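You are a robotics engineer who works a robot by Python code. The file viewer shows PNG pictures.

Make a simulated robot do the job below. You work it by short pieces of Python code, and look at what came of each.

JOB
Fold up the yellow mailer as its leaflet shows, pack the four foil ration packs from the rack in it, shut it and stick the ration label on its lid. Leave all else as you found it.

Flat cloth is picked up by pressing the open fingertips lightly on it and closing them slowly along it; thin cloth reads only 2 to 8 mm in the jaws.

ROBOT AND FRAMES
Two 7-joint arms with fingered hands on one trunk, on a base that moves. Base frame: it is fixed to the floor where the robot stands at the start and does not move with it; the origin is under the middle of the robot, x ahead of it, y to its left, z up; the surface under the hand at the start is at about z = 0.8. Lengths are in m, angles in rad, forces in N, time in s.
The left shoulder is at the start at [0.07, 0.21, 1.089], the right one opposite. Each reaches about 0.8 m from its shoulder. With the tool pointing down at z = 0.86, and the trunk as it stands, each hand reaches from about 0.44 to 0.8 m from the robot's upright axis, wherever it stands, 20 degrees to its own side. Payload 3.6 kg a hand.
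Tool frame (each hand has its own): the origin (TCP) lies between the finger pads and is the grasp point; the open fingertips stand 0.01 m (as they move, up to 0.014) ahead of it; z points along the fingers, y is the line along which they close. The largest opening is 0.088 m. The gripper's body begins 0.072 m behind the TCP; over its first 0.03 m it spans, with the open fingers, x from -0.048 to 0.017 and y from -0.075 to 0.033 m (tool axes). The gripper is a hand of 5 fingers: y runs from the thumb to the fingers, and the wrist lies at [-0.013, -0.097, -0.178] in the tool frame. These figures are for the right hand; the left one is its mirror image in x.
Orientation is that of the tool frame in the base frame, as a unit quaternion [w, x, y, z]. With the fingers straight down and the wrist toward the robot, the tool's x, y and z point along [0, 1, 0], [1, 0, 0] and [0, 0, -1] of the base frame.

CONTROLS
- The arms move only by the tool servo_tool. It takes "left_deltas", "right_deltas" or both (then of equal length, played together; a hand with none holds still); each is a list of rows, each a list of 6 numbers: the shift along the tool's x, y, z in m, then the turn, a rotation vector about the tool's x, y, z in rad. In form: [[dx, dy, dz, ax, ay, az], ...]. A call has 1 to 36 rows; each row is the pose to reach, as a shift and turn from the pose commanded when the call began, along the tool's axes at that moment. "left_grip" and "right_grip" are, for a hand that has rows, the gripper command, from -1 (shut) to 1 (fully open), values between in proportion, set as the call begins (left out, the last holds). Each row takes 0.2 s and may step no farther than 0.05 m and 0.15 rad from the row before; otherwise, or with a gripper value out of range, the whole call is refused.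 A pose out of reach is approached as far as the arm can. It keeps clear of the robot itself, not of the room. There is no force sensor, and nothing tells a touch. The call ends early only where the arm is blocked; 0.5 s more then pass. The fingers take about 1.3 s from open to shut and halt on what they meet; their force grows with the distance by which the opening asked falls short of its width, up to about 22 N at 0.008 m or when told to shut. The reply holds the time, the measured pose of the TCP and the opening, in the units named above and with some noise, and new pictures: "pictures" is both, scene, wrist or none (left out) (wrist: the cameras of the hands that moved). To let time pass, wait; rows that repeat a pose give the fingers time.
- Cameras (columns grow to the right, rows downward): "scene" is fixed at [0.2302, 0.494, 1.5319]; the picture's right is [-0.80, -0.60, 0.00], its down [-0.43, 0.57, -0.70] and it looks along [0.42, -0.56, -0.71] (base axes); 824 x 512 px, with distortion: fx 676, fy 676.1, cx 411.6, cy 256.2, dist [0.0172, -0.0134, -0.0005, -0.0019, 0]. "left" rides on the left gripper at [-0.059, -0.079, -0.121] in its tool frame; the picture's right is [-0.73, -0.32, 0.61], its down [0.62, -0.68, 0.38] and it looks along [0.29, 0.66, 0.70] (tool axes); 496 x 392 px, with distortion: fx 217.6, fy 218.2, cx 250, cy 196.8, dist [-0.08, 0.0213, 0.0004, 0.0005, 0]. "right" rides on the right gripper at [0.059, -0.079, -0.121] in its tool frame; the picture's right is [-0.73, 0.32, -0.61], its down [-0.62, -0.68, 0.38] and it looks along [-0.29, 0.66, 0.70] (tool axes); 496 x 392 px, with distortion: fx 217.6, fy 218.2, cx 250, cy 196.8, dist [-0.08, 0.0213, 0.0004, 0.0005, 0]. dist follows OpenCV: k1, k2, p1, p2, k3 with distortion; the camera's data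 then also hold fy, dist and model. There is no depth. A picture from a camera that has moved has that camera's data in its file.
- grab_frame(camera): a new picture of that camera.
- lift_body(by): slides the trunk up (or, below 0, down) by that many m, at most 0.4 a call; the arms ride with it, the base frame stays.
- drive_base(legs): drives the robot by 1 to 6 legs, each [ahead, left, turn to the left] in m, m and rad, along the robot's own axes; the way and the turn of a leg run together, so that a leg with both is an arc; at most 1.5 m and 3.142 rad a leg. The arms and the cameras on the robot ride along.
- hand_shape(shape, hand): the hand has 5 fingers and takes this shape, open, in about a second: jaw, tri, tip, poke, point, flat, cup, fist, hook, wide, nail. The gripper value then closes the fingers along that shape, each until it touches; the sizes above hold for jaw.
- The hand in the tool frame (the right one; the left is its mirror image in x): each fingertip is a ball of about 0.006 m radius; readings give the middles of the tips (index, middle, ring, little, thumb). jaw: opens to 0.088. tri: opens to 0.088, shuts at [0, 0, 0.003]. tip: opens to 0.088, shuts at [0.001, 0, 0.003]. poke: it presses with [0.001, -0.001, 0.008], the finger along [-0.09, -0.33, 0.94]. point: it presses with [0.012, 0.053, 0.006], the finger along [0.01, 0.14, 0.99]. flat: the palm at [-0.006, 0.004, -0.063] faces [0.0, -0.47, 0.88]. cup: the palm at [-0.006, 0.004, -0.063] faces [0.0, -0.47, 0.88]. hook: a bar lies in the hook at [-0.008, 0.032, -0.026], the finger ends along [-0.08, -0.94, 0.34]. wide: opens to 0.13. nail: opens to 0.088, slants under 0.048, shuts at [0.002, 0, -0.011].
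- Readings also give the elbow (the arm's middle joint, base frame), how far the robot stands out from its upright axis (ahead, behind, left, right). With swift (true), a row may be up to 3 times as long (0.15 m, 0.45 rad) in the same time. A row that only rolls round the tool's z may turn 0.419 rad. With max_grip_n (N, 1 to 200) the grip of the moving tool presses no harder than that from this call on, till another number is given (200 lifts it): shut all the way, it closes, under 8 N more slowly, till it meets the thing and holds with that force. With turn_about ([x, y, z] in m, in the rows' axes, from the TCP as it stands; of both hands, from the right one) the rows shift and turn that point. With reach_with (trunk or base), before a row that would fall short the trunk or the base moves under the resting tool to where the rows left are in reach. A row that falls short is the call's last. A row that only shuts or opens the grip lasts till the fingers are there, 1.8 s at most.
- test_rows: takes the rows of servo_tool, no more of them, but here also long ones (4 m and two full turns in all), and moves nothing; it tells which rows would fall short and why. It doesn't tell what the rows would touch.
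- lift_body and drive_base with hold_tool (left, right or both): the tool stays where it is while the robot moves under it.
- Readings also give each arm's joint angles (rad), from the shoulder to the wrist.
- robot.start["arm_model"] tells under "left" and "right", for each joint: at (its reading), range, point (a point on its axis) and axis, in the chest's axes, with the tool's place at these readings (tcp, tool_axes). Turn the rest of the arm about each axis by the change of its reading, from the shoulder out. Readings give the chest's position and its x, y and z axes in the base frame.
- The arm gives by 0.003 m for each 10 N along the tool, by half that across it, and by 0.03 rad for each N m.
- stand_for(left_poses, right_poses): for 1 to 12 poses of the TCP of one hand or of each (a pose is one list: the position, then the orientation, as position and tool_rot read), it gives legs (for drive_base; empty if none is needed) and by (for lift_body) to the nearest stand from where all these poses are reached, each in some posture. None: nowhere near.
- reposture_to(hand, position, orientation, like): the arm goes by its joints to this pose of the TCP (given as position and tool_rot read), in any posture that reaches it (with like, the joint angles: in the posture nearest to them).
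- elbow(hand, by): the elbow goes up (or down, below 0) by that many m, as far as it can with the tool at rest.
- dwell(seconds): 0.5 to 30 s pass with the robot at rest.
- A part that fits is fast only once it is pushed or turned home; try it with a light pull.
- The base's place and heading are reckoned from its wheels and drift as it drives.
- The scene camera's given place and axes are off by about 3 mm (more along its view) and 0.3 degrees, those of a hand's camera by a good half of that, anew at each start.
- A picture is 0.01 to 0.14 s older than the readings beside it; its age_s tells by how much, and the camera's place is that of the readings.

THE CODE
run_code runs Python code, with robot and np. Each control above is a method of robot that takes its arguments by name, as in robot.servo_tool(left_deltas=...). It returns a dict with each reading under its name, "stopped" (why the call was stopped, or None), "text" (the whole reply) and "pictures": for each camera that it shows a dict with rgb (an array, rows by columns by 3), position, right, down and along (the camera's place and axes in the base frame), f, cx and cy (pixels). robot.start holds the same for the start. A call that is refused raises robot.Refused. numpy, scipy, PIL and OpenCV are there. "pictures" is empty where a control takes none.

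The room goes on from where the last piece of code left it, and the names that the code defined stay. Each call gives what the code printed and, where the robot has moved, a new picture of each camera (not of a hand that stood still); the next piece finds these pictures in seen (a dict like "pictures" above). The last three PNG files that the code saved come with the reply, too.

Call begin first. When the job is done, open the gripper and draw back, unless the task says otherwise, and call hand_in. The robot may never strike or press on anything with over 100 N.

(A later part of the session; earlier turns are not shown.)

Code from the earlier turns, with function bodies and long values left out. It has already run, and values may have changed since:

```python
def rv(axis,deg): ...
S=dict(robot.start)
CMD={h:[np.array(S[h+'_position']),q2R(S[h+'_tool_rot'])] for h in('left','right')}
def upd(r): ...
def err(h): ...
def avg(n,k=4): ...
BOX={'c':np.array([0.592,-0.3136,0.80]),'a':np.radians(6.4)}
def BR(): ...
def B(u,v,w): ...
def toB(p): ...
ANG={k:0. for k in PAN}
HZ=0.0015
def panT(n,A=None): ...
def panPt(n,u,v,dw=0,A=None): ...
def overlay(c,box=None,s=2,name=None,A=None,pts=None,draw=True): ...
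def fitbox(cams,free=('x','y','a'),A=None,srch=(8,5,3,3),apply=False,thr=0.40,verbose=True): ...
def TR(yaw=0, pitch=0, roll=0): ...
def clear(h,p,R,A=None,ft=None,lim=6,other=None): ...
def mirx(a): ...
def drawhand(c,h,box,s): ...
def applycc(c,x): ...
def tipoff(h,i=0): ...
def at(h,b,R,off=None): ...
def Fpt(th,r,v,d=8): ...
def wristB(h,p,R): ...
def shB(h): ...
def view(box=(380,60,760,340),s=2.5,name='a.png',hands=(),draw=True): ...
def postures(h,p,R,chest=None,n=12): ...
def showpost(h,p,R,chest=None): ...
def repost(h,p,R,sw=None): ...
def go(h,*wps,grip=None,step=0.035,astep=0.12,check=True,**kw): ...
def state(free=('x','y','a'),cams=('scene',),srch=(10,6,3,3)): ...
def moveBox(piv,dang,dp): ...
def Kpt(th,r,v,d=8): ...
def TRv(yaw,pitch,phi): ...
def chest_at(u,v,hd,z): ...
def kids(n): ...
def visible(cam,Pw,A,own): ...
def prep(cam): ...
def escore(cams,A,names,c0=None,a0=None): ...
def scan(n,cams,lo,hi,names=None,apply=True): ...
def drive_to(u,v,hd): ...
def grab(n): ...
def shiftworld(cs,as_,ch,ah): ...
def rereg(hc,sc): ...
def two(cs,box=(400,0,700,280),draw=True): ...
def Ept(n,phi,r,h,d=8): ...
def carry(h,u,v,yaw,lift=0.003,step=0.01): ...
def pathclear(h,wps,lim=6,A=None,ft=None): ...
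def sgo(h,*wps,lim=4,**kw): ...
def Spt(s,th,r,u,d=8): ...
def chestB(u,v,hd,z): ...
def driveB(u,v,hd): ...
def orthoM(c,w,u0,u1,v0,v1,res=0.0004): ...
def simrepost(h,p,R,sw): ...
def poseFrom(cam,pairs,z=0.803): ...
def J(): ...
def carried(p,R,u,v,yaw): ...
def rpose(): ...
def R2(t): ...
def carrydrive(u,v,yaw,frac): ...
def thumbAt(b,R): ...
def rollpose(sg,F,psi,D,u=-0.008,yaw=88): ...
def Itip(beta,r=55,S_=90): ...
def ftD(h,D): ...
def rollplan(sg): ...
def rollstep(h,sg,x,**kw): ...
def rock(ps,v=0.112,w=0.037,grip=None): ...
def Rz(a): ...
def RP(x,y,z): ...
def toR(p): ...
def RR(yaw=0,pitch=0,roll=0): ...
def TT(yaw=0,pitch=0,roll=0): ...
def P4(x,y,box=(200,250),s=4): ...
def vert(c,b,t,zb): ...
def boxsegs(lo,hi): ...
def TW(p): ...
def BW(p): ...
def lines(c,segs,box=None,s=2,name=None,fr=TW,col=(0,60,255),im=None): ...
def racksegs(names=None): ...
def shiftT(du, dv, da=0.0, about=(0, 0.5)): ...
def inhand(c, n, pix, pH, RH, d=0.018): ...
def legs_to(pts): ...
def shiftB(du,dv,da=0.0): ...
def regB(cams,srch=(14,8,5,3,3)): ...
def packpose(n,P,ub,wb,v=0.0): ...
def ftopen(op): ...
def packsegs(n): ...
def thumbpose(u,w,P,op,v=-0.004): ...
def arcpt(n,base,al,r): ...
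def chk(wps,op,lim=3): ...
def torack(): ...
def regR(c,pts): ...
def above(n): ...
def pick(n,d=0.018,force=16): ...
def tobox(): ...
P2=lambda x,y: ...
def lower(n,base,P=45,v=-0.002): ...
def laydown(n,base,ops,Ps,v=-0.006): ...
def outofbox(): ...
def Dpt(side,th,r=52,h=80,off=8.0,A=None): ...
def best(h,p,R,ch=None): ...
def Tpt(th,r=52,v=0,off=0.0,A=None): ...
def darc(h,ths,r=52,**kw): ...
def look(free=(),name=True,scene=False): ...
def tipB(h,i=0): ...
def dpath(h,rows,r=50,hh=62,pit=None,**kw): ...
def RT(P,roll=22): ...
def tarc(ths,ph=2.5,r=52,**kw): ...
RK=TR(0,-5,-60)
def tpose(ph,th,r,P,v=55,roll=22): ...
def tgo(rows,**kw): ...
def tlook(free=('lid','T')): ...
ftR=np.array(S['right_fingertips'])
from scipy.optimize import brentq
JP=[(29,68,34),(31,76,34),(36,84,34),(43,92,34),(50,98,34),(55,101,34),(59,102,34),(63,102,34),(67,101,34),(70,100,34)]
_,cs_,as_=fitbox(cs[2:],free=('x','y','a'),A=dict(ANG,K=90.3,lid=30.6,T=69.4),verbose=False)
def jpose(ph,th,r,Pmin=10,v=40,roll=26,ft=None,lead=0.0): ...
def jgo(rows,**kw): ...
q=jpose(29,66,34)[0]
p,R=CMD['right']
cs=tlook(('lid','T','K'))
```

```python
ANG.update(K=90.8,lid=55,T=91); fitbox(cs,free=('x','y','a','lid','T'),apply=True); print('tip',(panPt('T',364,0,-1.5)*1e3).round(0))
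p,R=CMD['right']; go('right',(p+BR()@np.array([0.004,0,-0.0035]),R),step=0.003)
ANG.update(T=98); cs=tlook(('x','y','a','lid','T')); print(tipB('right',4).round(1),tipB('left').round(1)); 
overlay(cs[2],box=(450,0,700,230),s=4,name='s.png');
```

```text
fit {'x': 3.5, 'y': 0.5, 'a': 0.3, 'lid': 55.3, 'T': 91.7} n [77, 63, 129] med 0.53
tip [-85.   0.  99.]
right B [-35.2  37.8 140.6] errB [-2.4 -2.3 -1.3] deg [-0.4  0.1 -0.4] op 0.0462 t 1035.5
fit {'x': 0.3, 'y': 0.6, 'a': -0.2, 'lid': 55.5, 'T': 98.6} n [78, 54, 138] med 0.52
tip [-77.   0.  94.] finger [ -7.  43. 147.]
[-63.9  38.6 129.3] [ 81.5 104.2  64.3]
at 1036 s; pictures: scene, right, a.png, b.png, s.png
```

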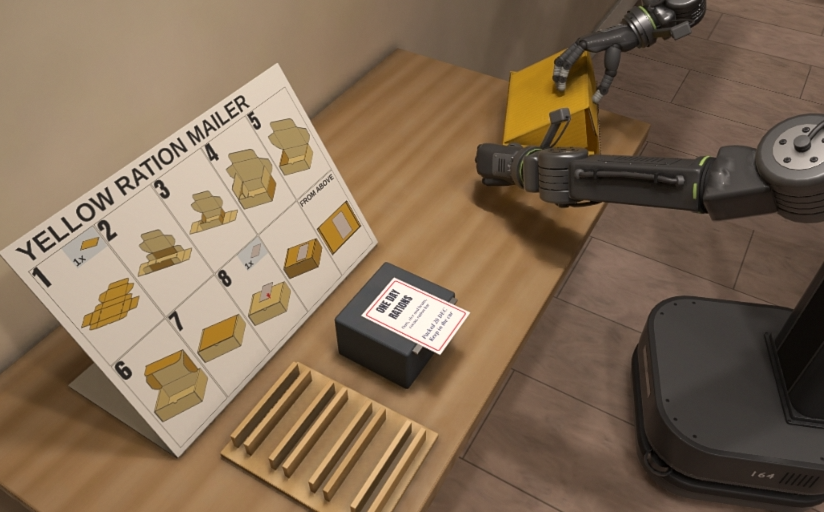

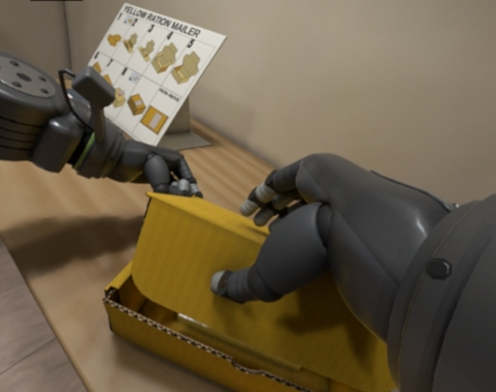

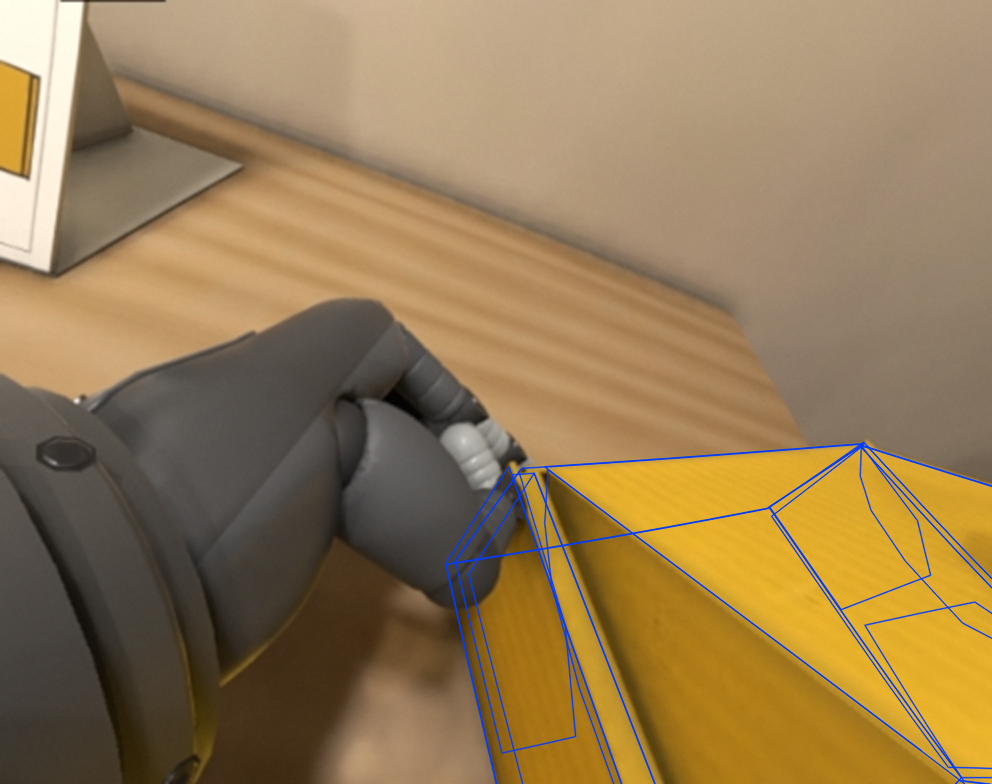

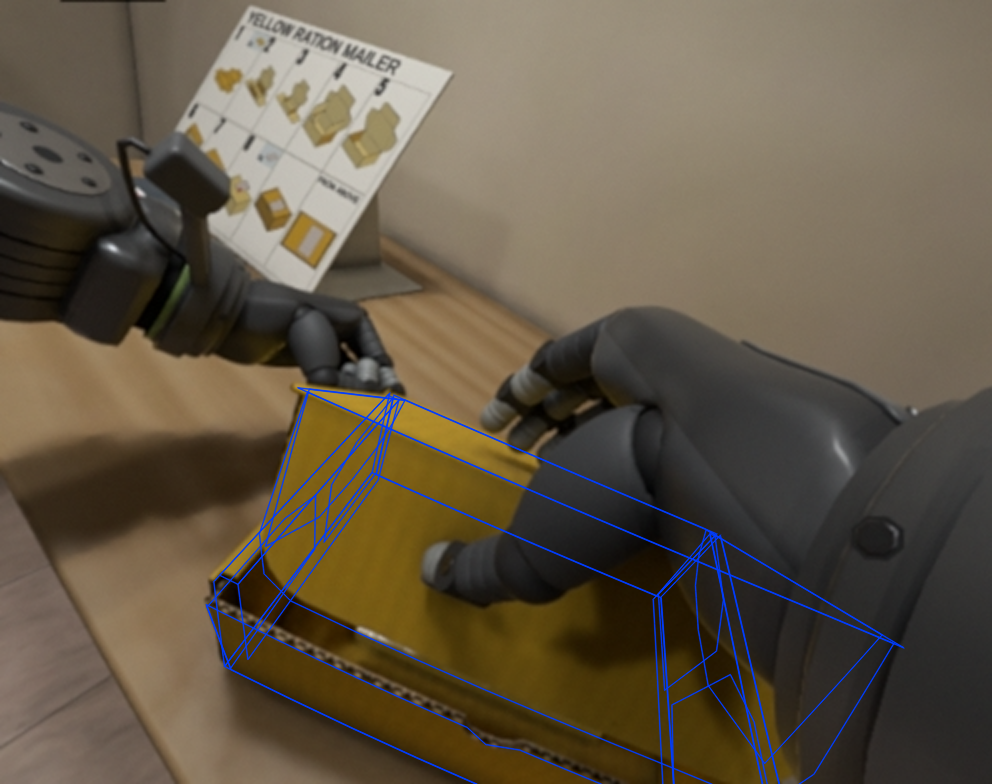

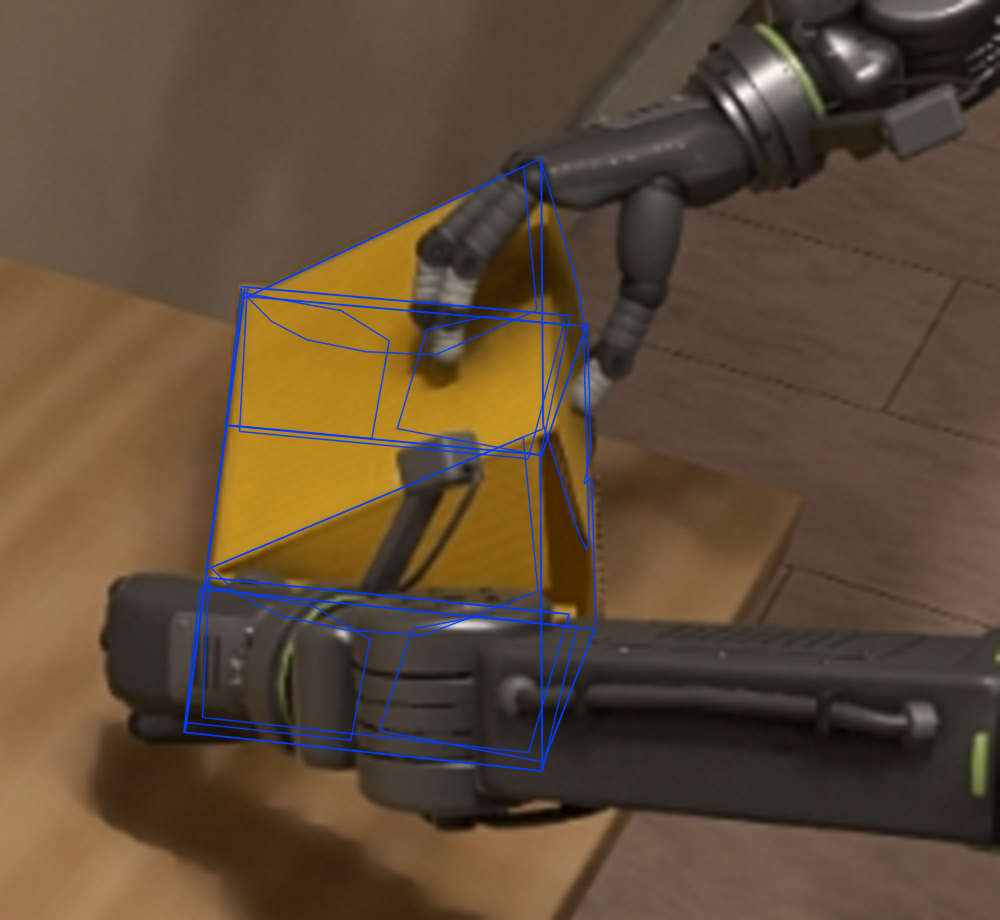

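```python
hinge=B(*panPt('lid',150,0,0)); vax=BR()[:,1]
def swing(h,angs,extra=np.zeros(3),rot=1.0):
    p,R=CMD[h]; w=[]
    for i,a in enumerate(angs):
        Q=rv(vax,-a); w.append((hinge+Q@(p-hinge)+BR()@extra*min(1,(i+1)/2),rv(vax,-a*rot)@R))
    return w
W=swing('right',[2,4,6,8,10,12,14],np.array([0.001,0,0])); print(toB(W[-1][0]))
go('right',*W,step=0.004,astep=0.04)
ANG.update(lid=69,T=99); cs=tlook(('x','y','a','lid','T')); print(tipB('right',4).round(1),tipB('left').round(1)); J()
```

```text
[-0.045   0.0397  0.1141]
right B [-45.2  36.7 112.4] errB [-0.1 -3.1 -1.7] deg [-0.1  0.5 -0.2] op 0.0455 t 1039.5
fit {'x': 1.1, 'y': 0.8, 'a': -0.0, 'lid': 68.4, 'T': 96.7} n [78, 52, 109] med 0.51
tip [-80.   0.  61.] finger [-20.  43. 125.]
[-71.2  37.9  94.9] [ 82.5 104.4  62.1]
qL [0.86, 0.553, -1.271, 1.045, 2.332, -0.361, -0.094] qR [1.248, 0.476, -2.073, 1.943, -0.382, -1.203, 2.363]
at 1040 s; pictures: scene, right, a.png, b.png, s.png
```

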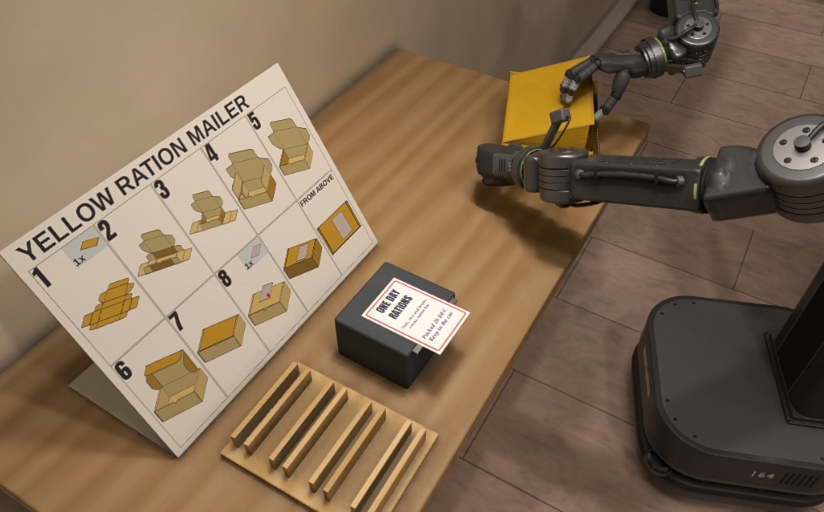

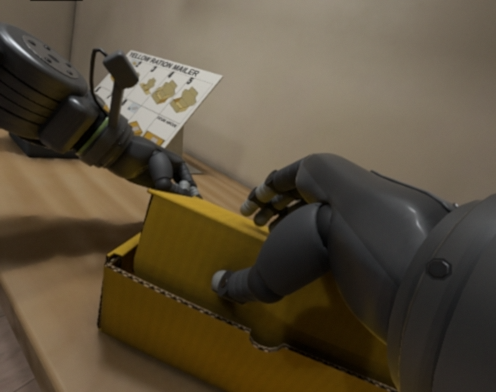

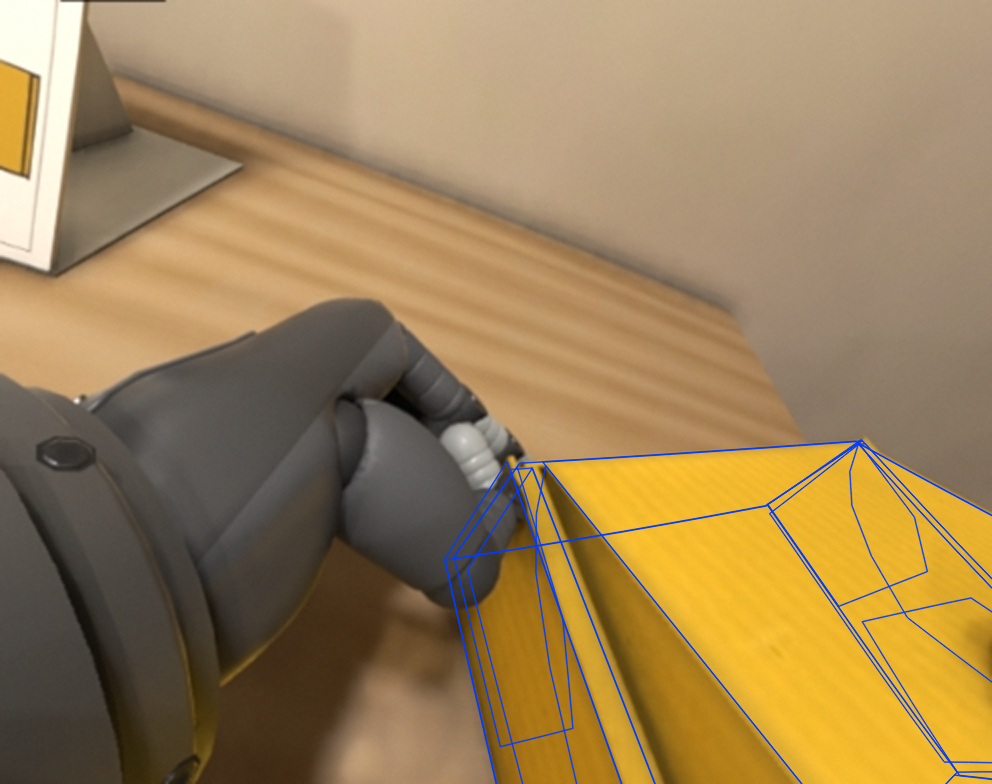

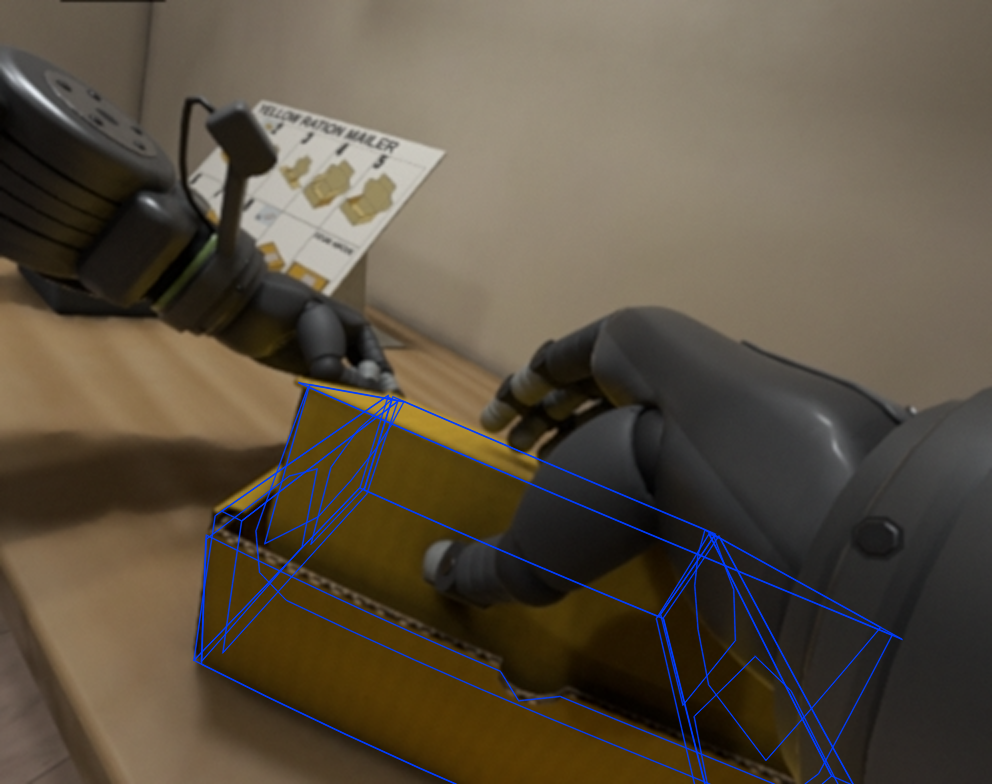

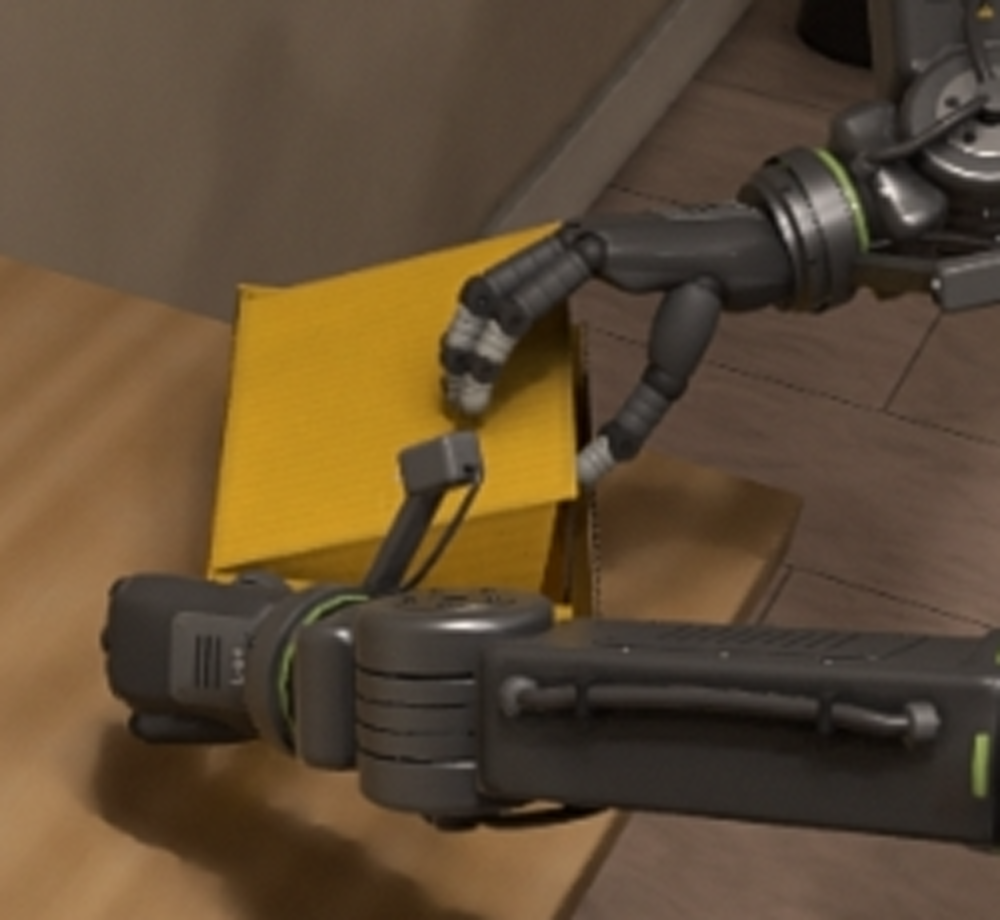

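```python
ftO=ftopen(0.088)*[-1,1,1]
def lidpose(ph,s,v,P,roll,ft,off=8.0,i=2):
    c=panPt('lid',294-s,v,-off,dict(ANG,lid=ph)); R=TR(0,P,roll); return B(*c)-R@ft[i],R
print(tipB('right',2),tipB('right',4))
q=lidpose(68.5,34,18,24,24,ftO,9.5); print(toB(q[0]),toB(q[0]+q[1]@ftO[4]),clear('right',*q,ft=ftO,lim=4))
go('right',q,grip=1.0,step=0.004,astep=0.03); upd(robot.dwell(seconds=0.5)); ftO=np.array(S['right_fingertips']); print(ftO)
W=[lidpose(ph,32,18,24,22,ftO) for ph in(70,73,76,79,82)]
print([clear('right',*w,A=dict(ANG,lid=ph,T=95),lim=3) for w,ph in zip(W,(70,73,76,79,82))])
go('right',*W,step=0.004)
ANG.update(lid=81,T=93); cs=tlook(('x','y','a','lid')); J()
```

```text
[-15.7411  15.8195 117.9422] [-71.201   37.9486  94.8518]
[-0.0756  0.039   0.113 ] [-0.1209  0.0394  0.0918] {'lid/tip1': 4, 'lid/tip2': 2}
right B [-76.3  36.6 112.3] errB [-0.7 -2.4 -0.7] deg [-0.3  0.  -0. ] op 0.0857 t 1042.1
[[ 0.005   0.0489  0.0023]
 [-0.0091  0.0493  0.0041]
 [-0.0229  0.0494  0.0008]
 [-0.0352  0.049  -0.0159]
 [ 0.0001 -0.0504  0.0005]]
[{'lid/tip1': 2, 'lid/tip2': 0}, {'lid/tip1': 2, 'lid/tip2': 0}, {'lid/tip1': 2, 'lid/tip2': 0}, {'lid/tip1': 2, 'lid/tip2': 0}, {'lid/tip1': 2, 'lid/tip2': 0}]
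right B [-85.3  36.6  85.6] errB [ 0.3 -2.4 -1.8] deg [-0.1 -0.2  0.2] op 0.0857 t 1045.2
fit {'x': -1.9, 'y': -1.7, 'a': 1.1, 'lid': 80.2} n [83, 48, 133] med 0.52
tip [-78.   0.  30.] finger [-37.  43. 105.]
qL [0.859, 0.552, -1.269, 1.044, 2.332, -0.363, -0.096] qR [1.168, 0.471, -2.039, 2.004, -0.278, -1.279, 2.25]
at 1046 s; pictures: scene, right, a.png, b.png, s.png
```

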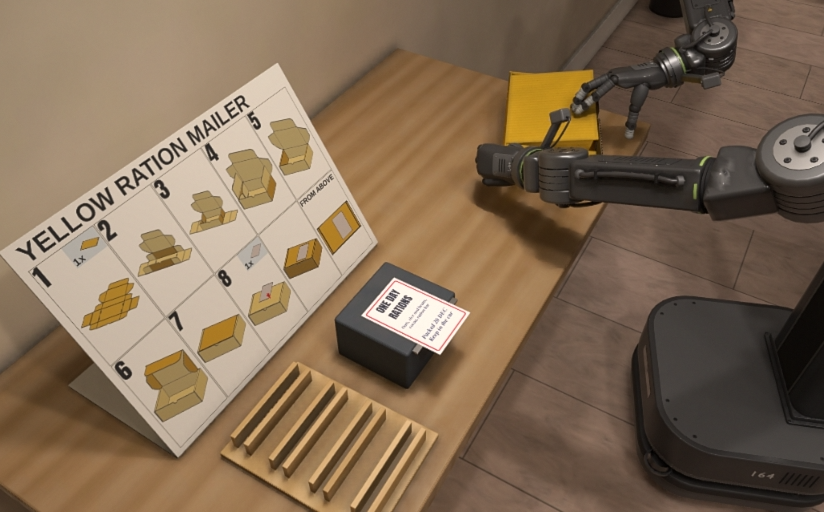

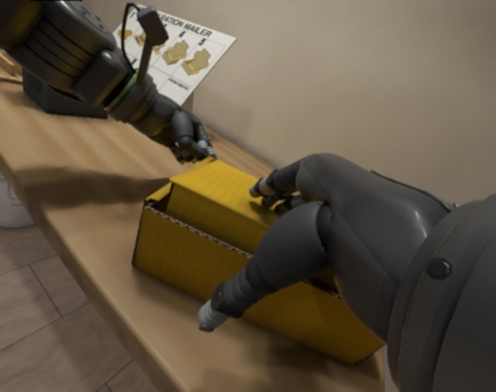

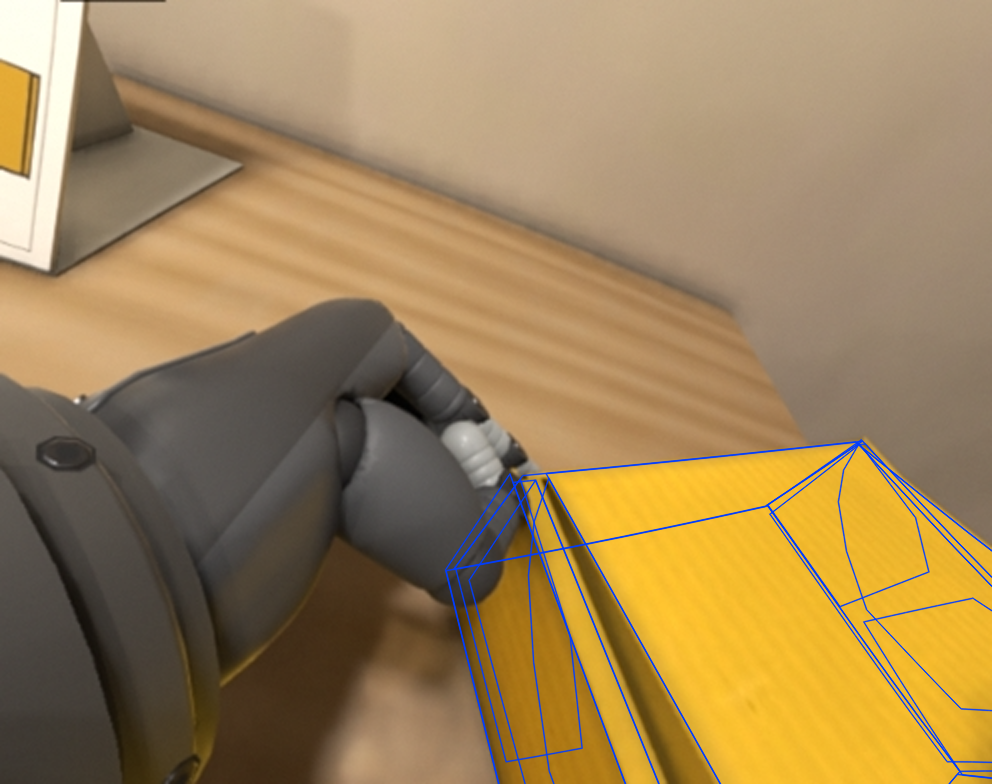

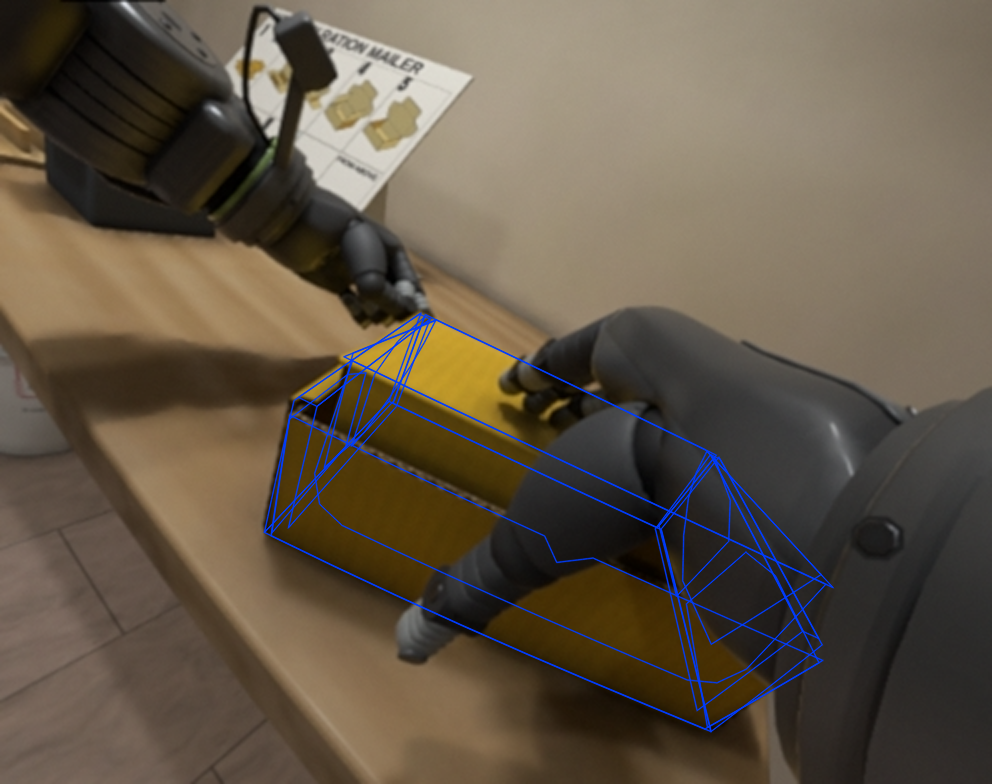

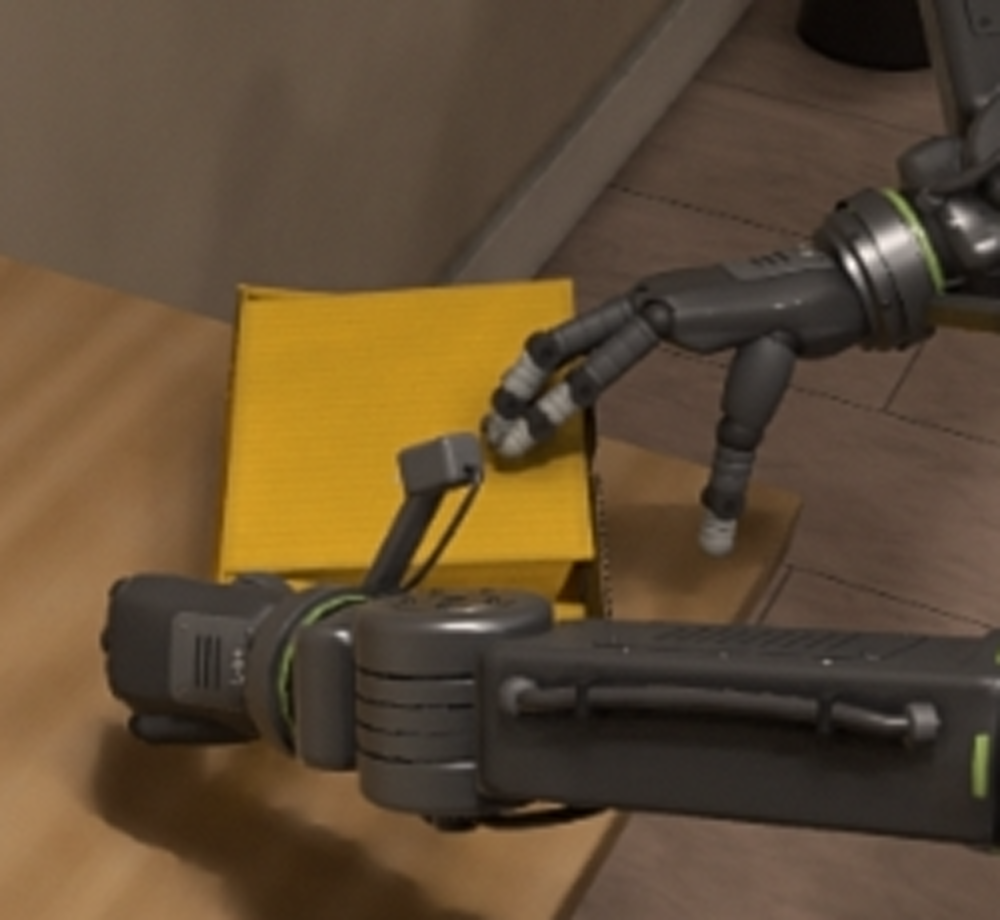

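```python
sgo('left',at('left',(95,112,64),RK),at('left',(97,165,78),RK),at('left',(30,215,150),TR(0,0,-48)),at('left',(-40,225,190),TR(0,4,-25)),lim=0,step=0.02); J()
for ph in(85,88,90,92):
    go('right',lidpose(ph,32,18,24,22,ftO),step=0.004,quiet=True); print(ph,[tipB('right',i).round(1) for i in(1,2)],(err('right')[0]*1e3).round(1))
ANG.update(lid=89,T=90); cs=tlook(('x','y','a','lid','K')); J()
```

```text
left B [-38.5 226.6 190.7] errB [-0.4 -1.4 -0.1] deg [-0.2 -0.4  0.2] op 0.0001 t 1050.1
qL [1.473, 1.243, -1.817, 2.121, 0.766, -0.611, 1.435] qR [1.169, 0.471, -2.037, 2.004, -0.272, -1.278, 2.25]
85 [array([-38.2,  29.1,  97.1]), array([-36.7,  16.4,  94.6])] [ 0.8 -1.3  0.3]
88 [array([-39.3,  27.7,  92. ]), array([-39.3,  14.6,  88.8])] [ 1.1 -2.7  1. ]
90 [array([-39.6,  29.8,  86.4]), array([-39.6,  16.8,  83.2])] [ 0.1 -0.8 -0.7]
92 [array([-40.7,  28.7,  81.4]), array([-40.7,  15.7,  78.2])] [-0.2 -2.2 -1.8]
fit {'x': -0.3, 'y': -0.4, 'a': 0.3, 'lid': 87.9, 'K': 89.3} n [114, 63, 219] med 0.41
tip [-73.   0.  14.] finger [-43.  43.  86.]
qL [1.473, 1.241, -1.815, 2.122, 0.764, -0.613, 1.438] qR [1.124, 0.473, -2.053, 1.965, -0.333, -1.248, 2.265]
at 1054 s; pictures: scene, right, left, a.png, b.png, s.png
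```

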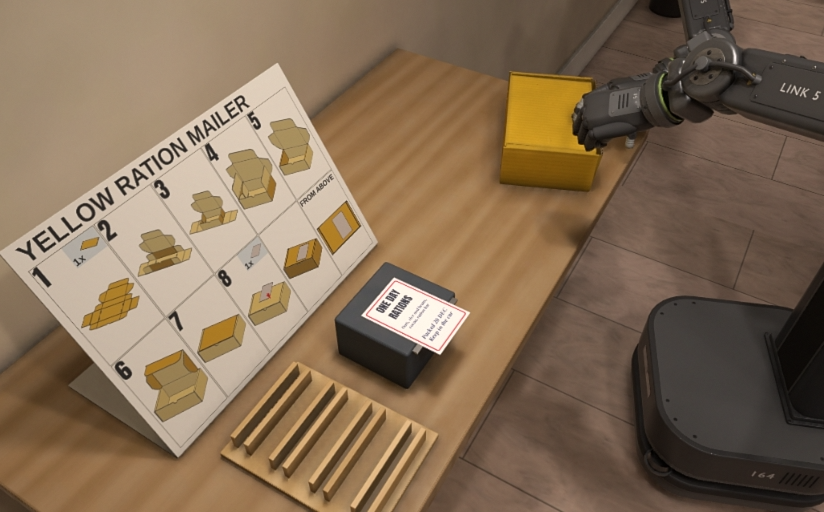

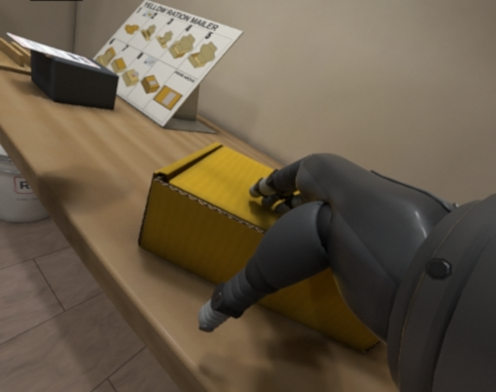

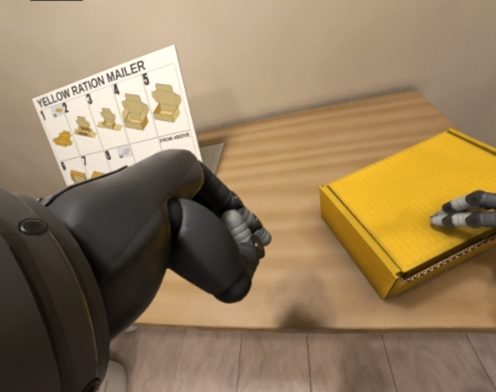

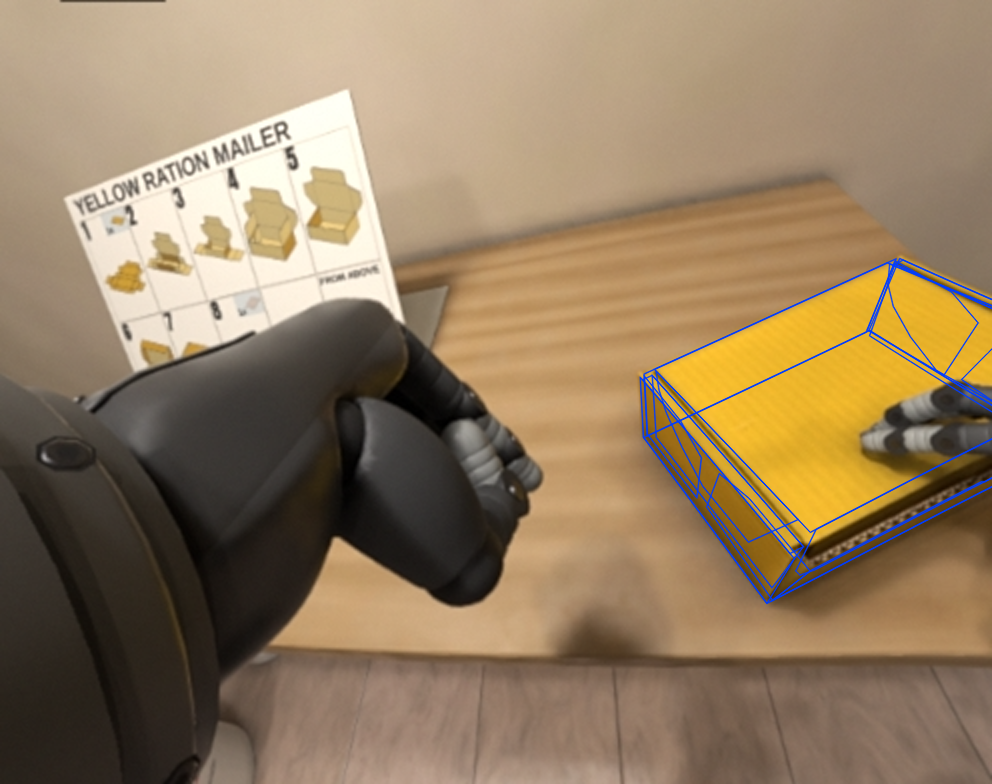

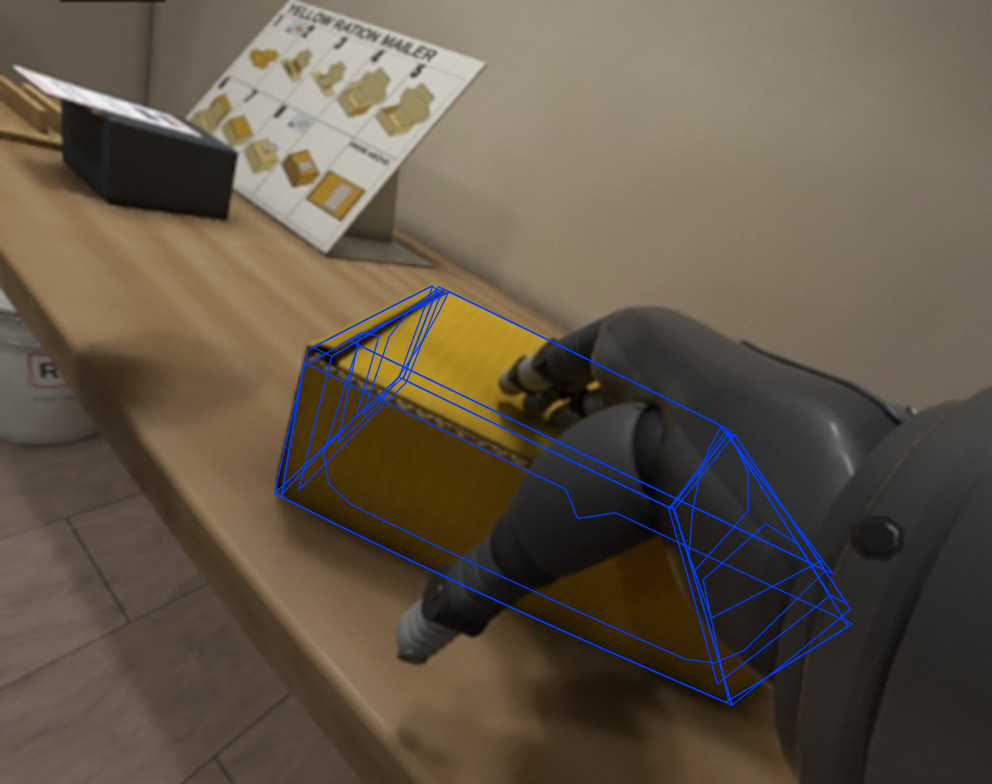

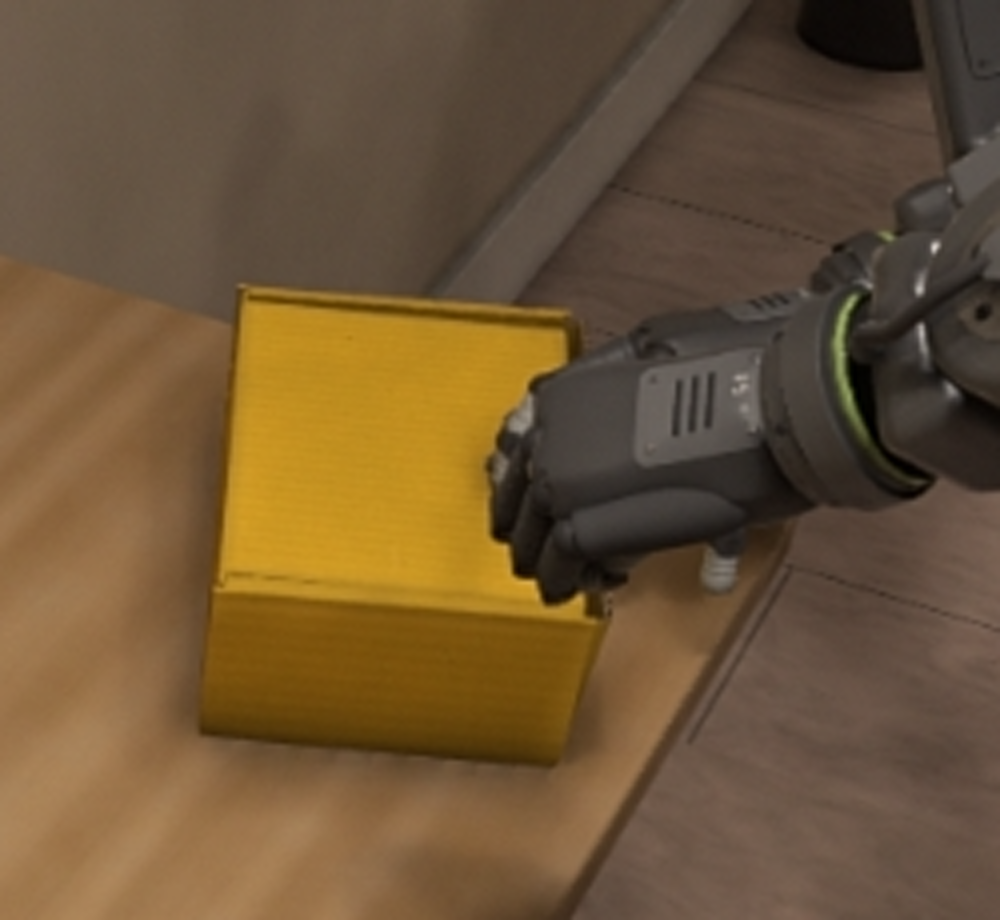

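```python
for k_ in range(3):
    p,R=CMD['right']; go('right',(p-[0,0,0.002],R),quiet=True); print([tipB('right',i).round(1) for i in(0,1,2)],(err('right')[0]*1e3).round(1))
cs=look(name=False); overlay(cs[0],box=(300,110,496,320),s=5,name='b.png',draw=False)
p,R=CMD['right']; go('right',(p+[0,0,0.012],R),step=0.003,quiet=True); sgo('right',(B(-0.10,-0.04,0.16),TR(0,22,22)),(B(-0.12,-0.14,0.17),TR(0,20,20)),lim=0)
upd(robot.dwell(seconds=2)); cs=[avg('left',3),avg('right',3),avg('scene',3)]
overlay(cs[0],box=(300,110,496,320),s=5,name='a.png',draw=False); overlay(cs[1],box=(0,100,300,392),s=4,name='s.png',draw=False);
```

```text
[array([-41.9,  43.3,  85.4]), array([-38.4,  29.5,  80.9]), array([-38.5,  16.5,  77.7])] [ 1.1 -1.1 -0.3]
[array([-43.7,  42.5,  84.8]), array([-40.2,  28.7,  80.3]), array([-37.9,  15.7,  78.1])] [-0.1 -2.7  1.2]
[array([-43.6,  42.7,  84.8]), array([-39.4,  29.6,  79.9]), array([-37.8,  15.9,  78. ])] [-0.1 -2.4  3. ]
right B [-119.5 -143.5  168.8] errB [ 0.5 -3.5 -1.2] deg [ 0.2  0.  -0.1] op 0.086 t 1059.7
at 1062 s; pictures: scene, right, b.png, a.png, s.png
```

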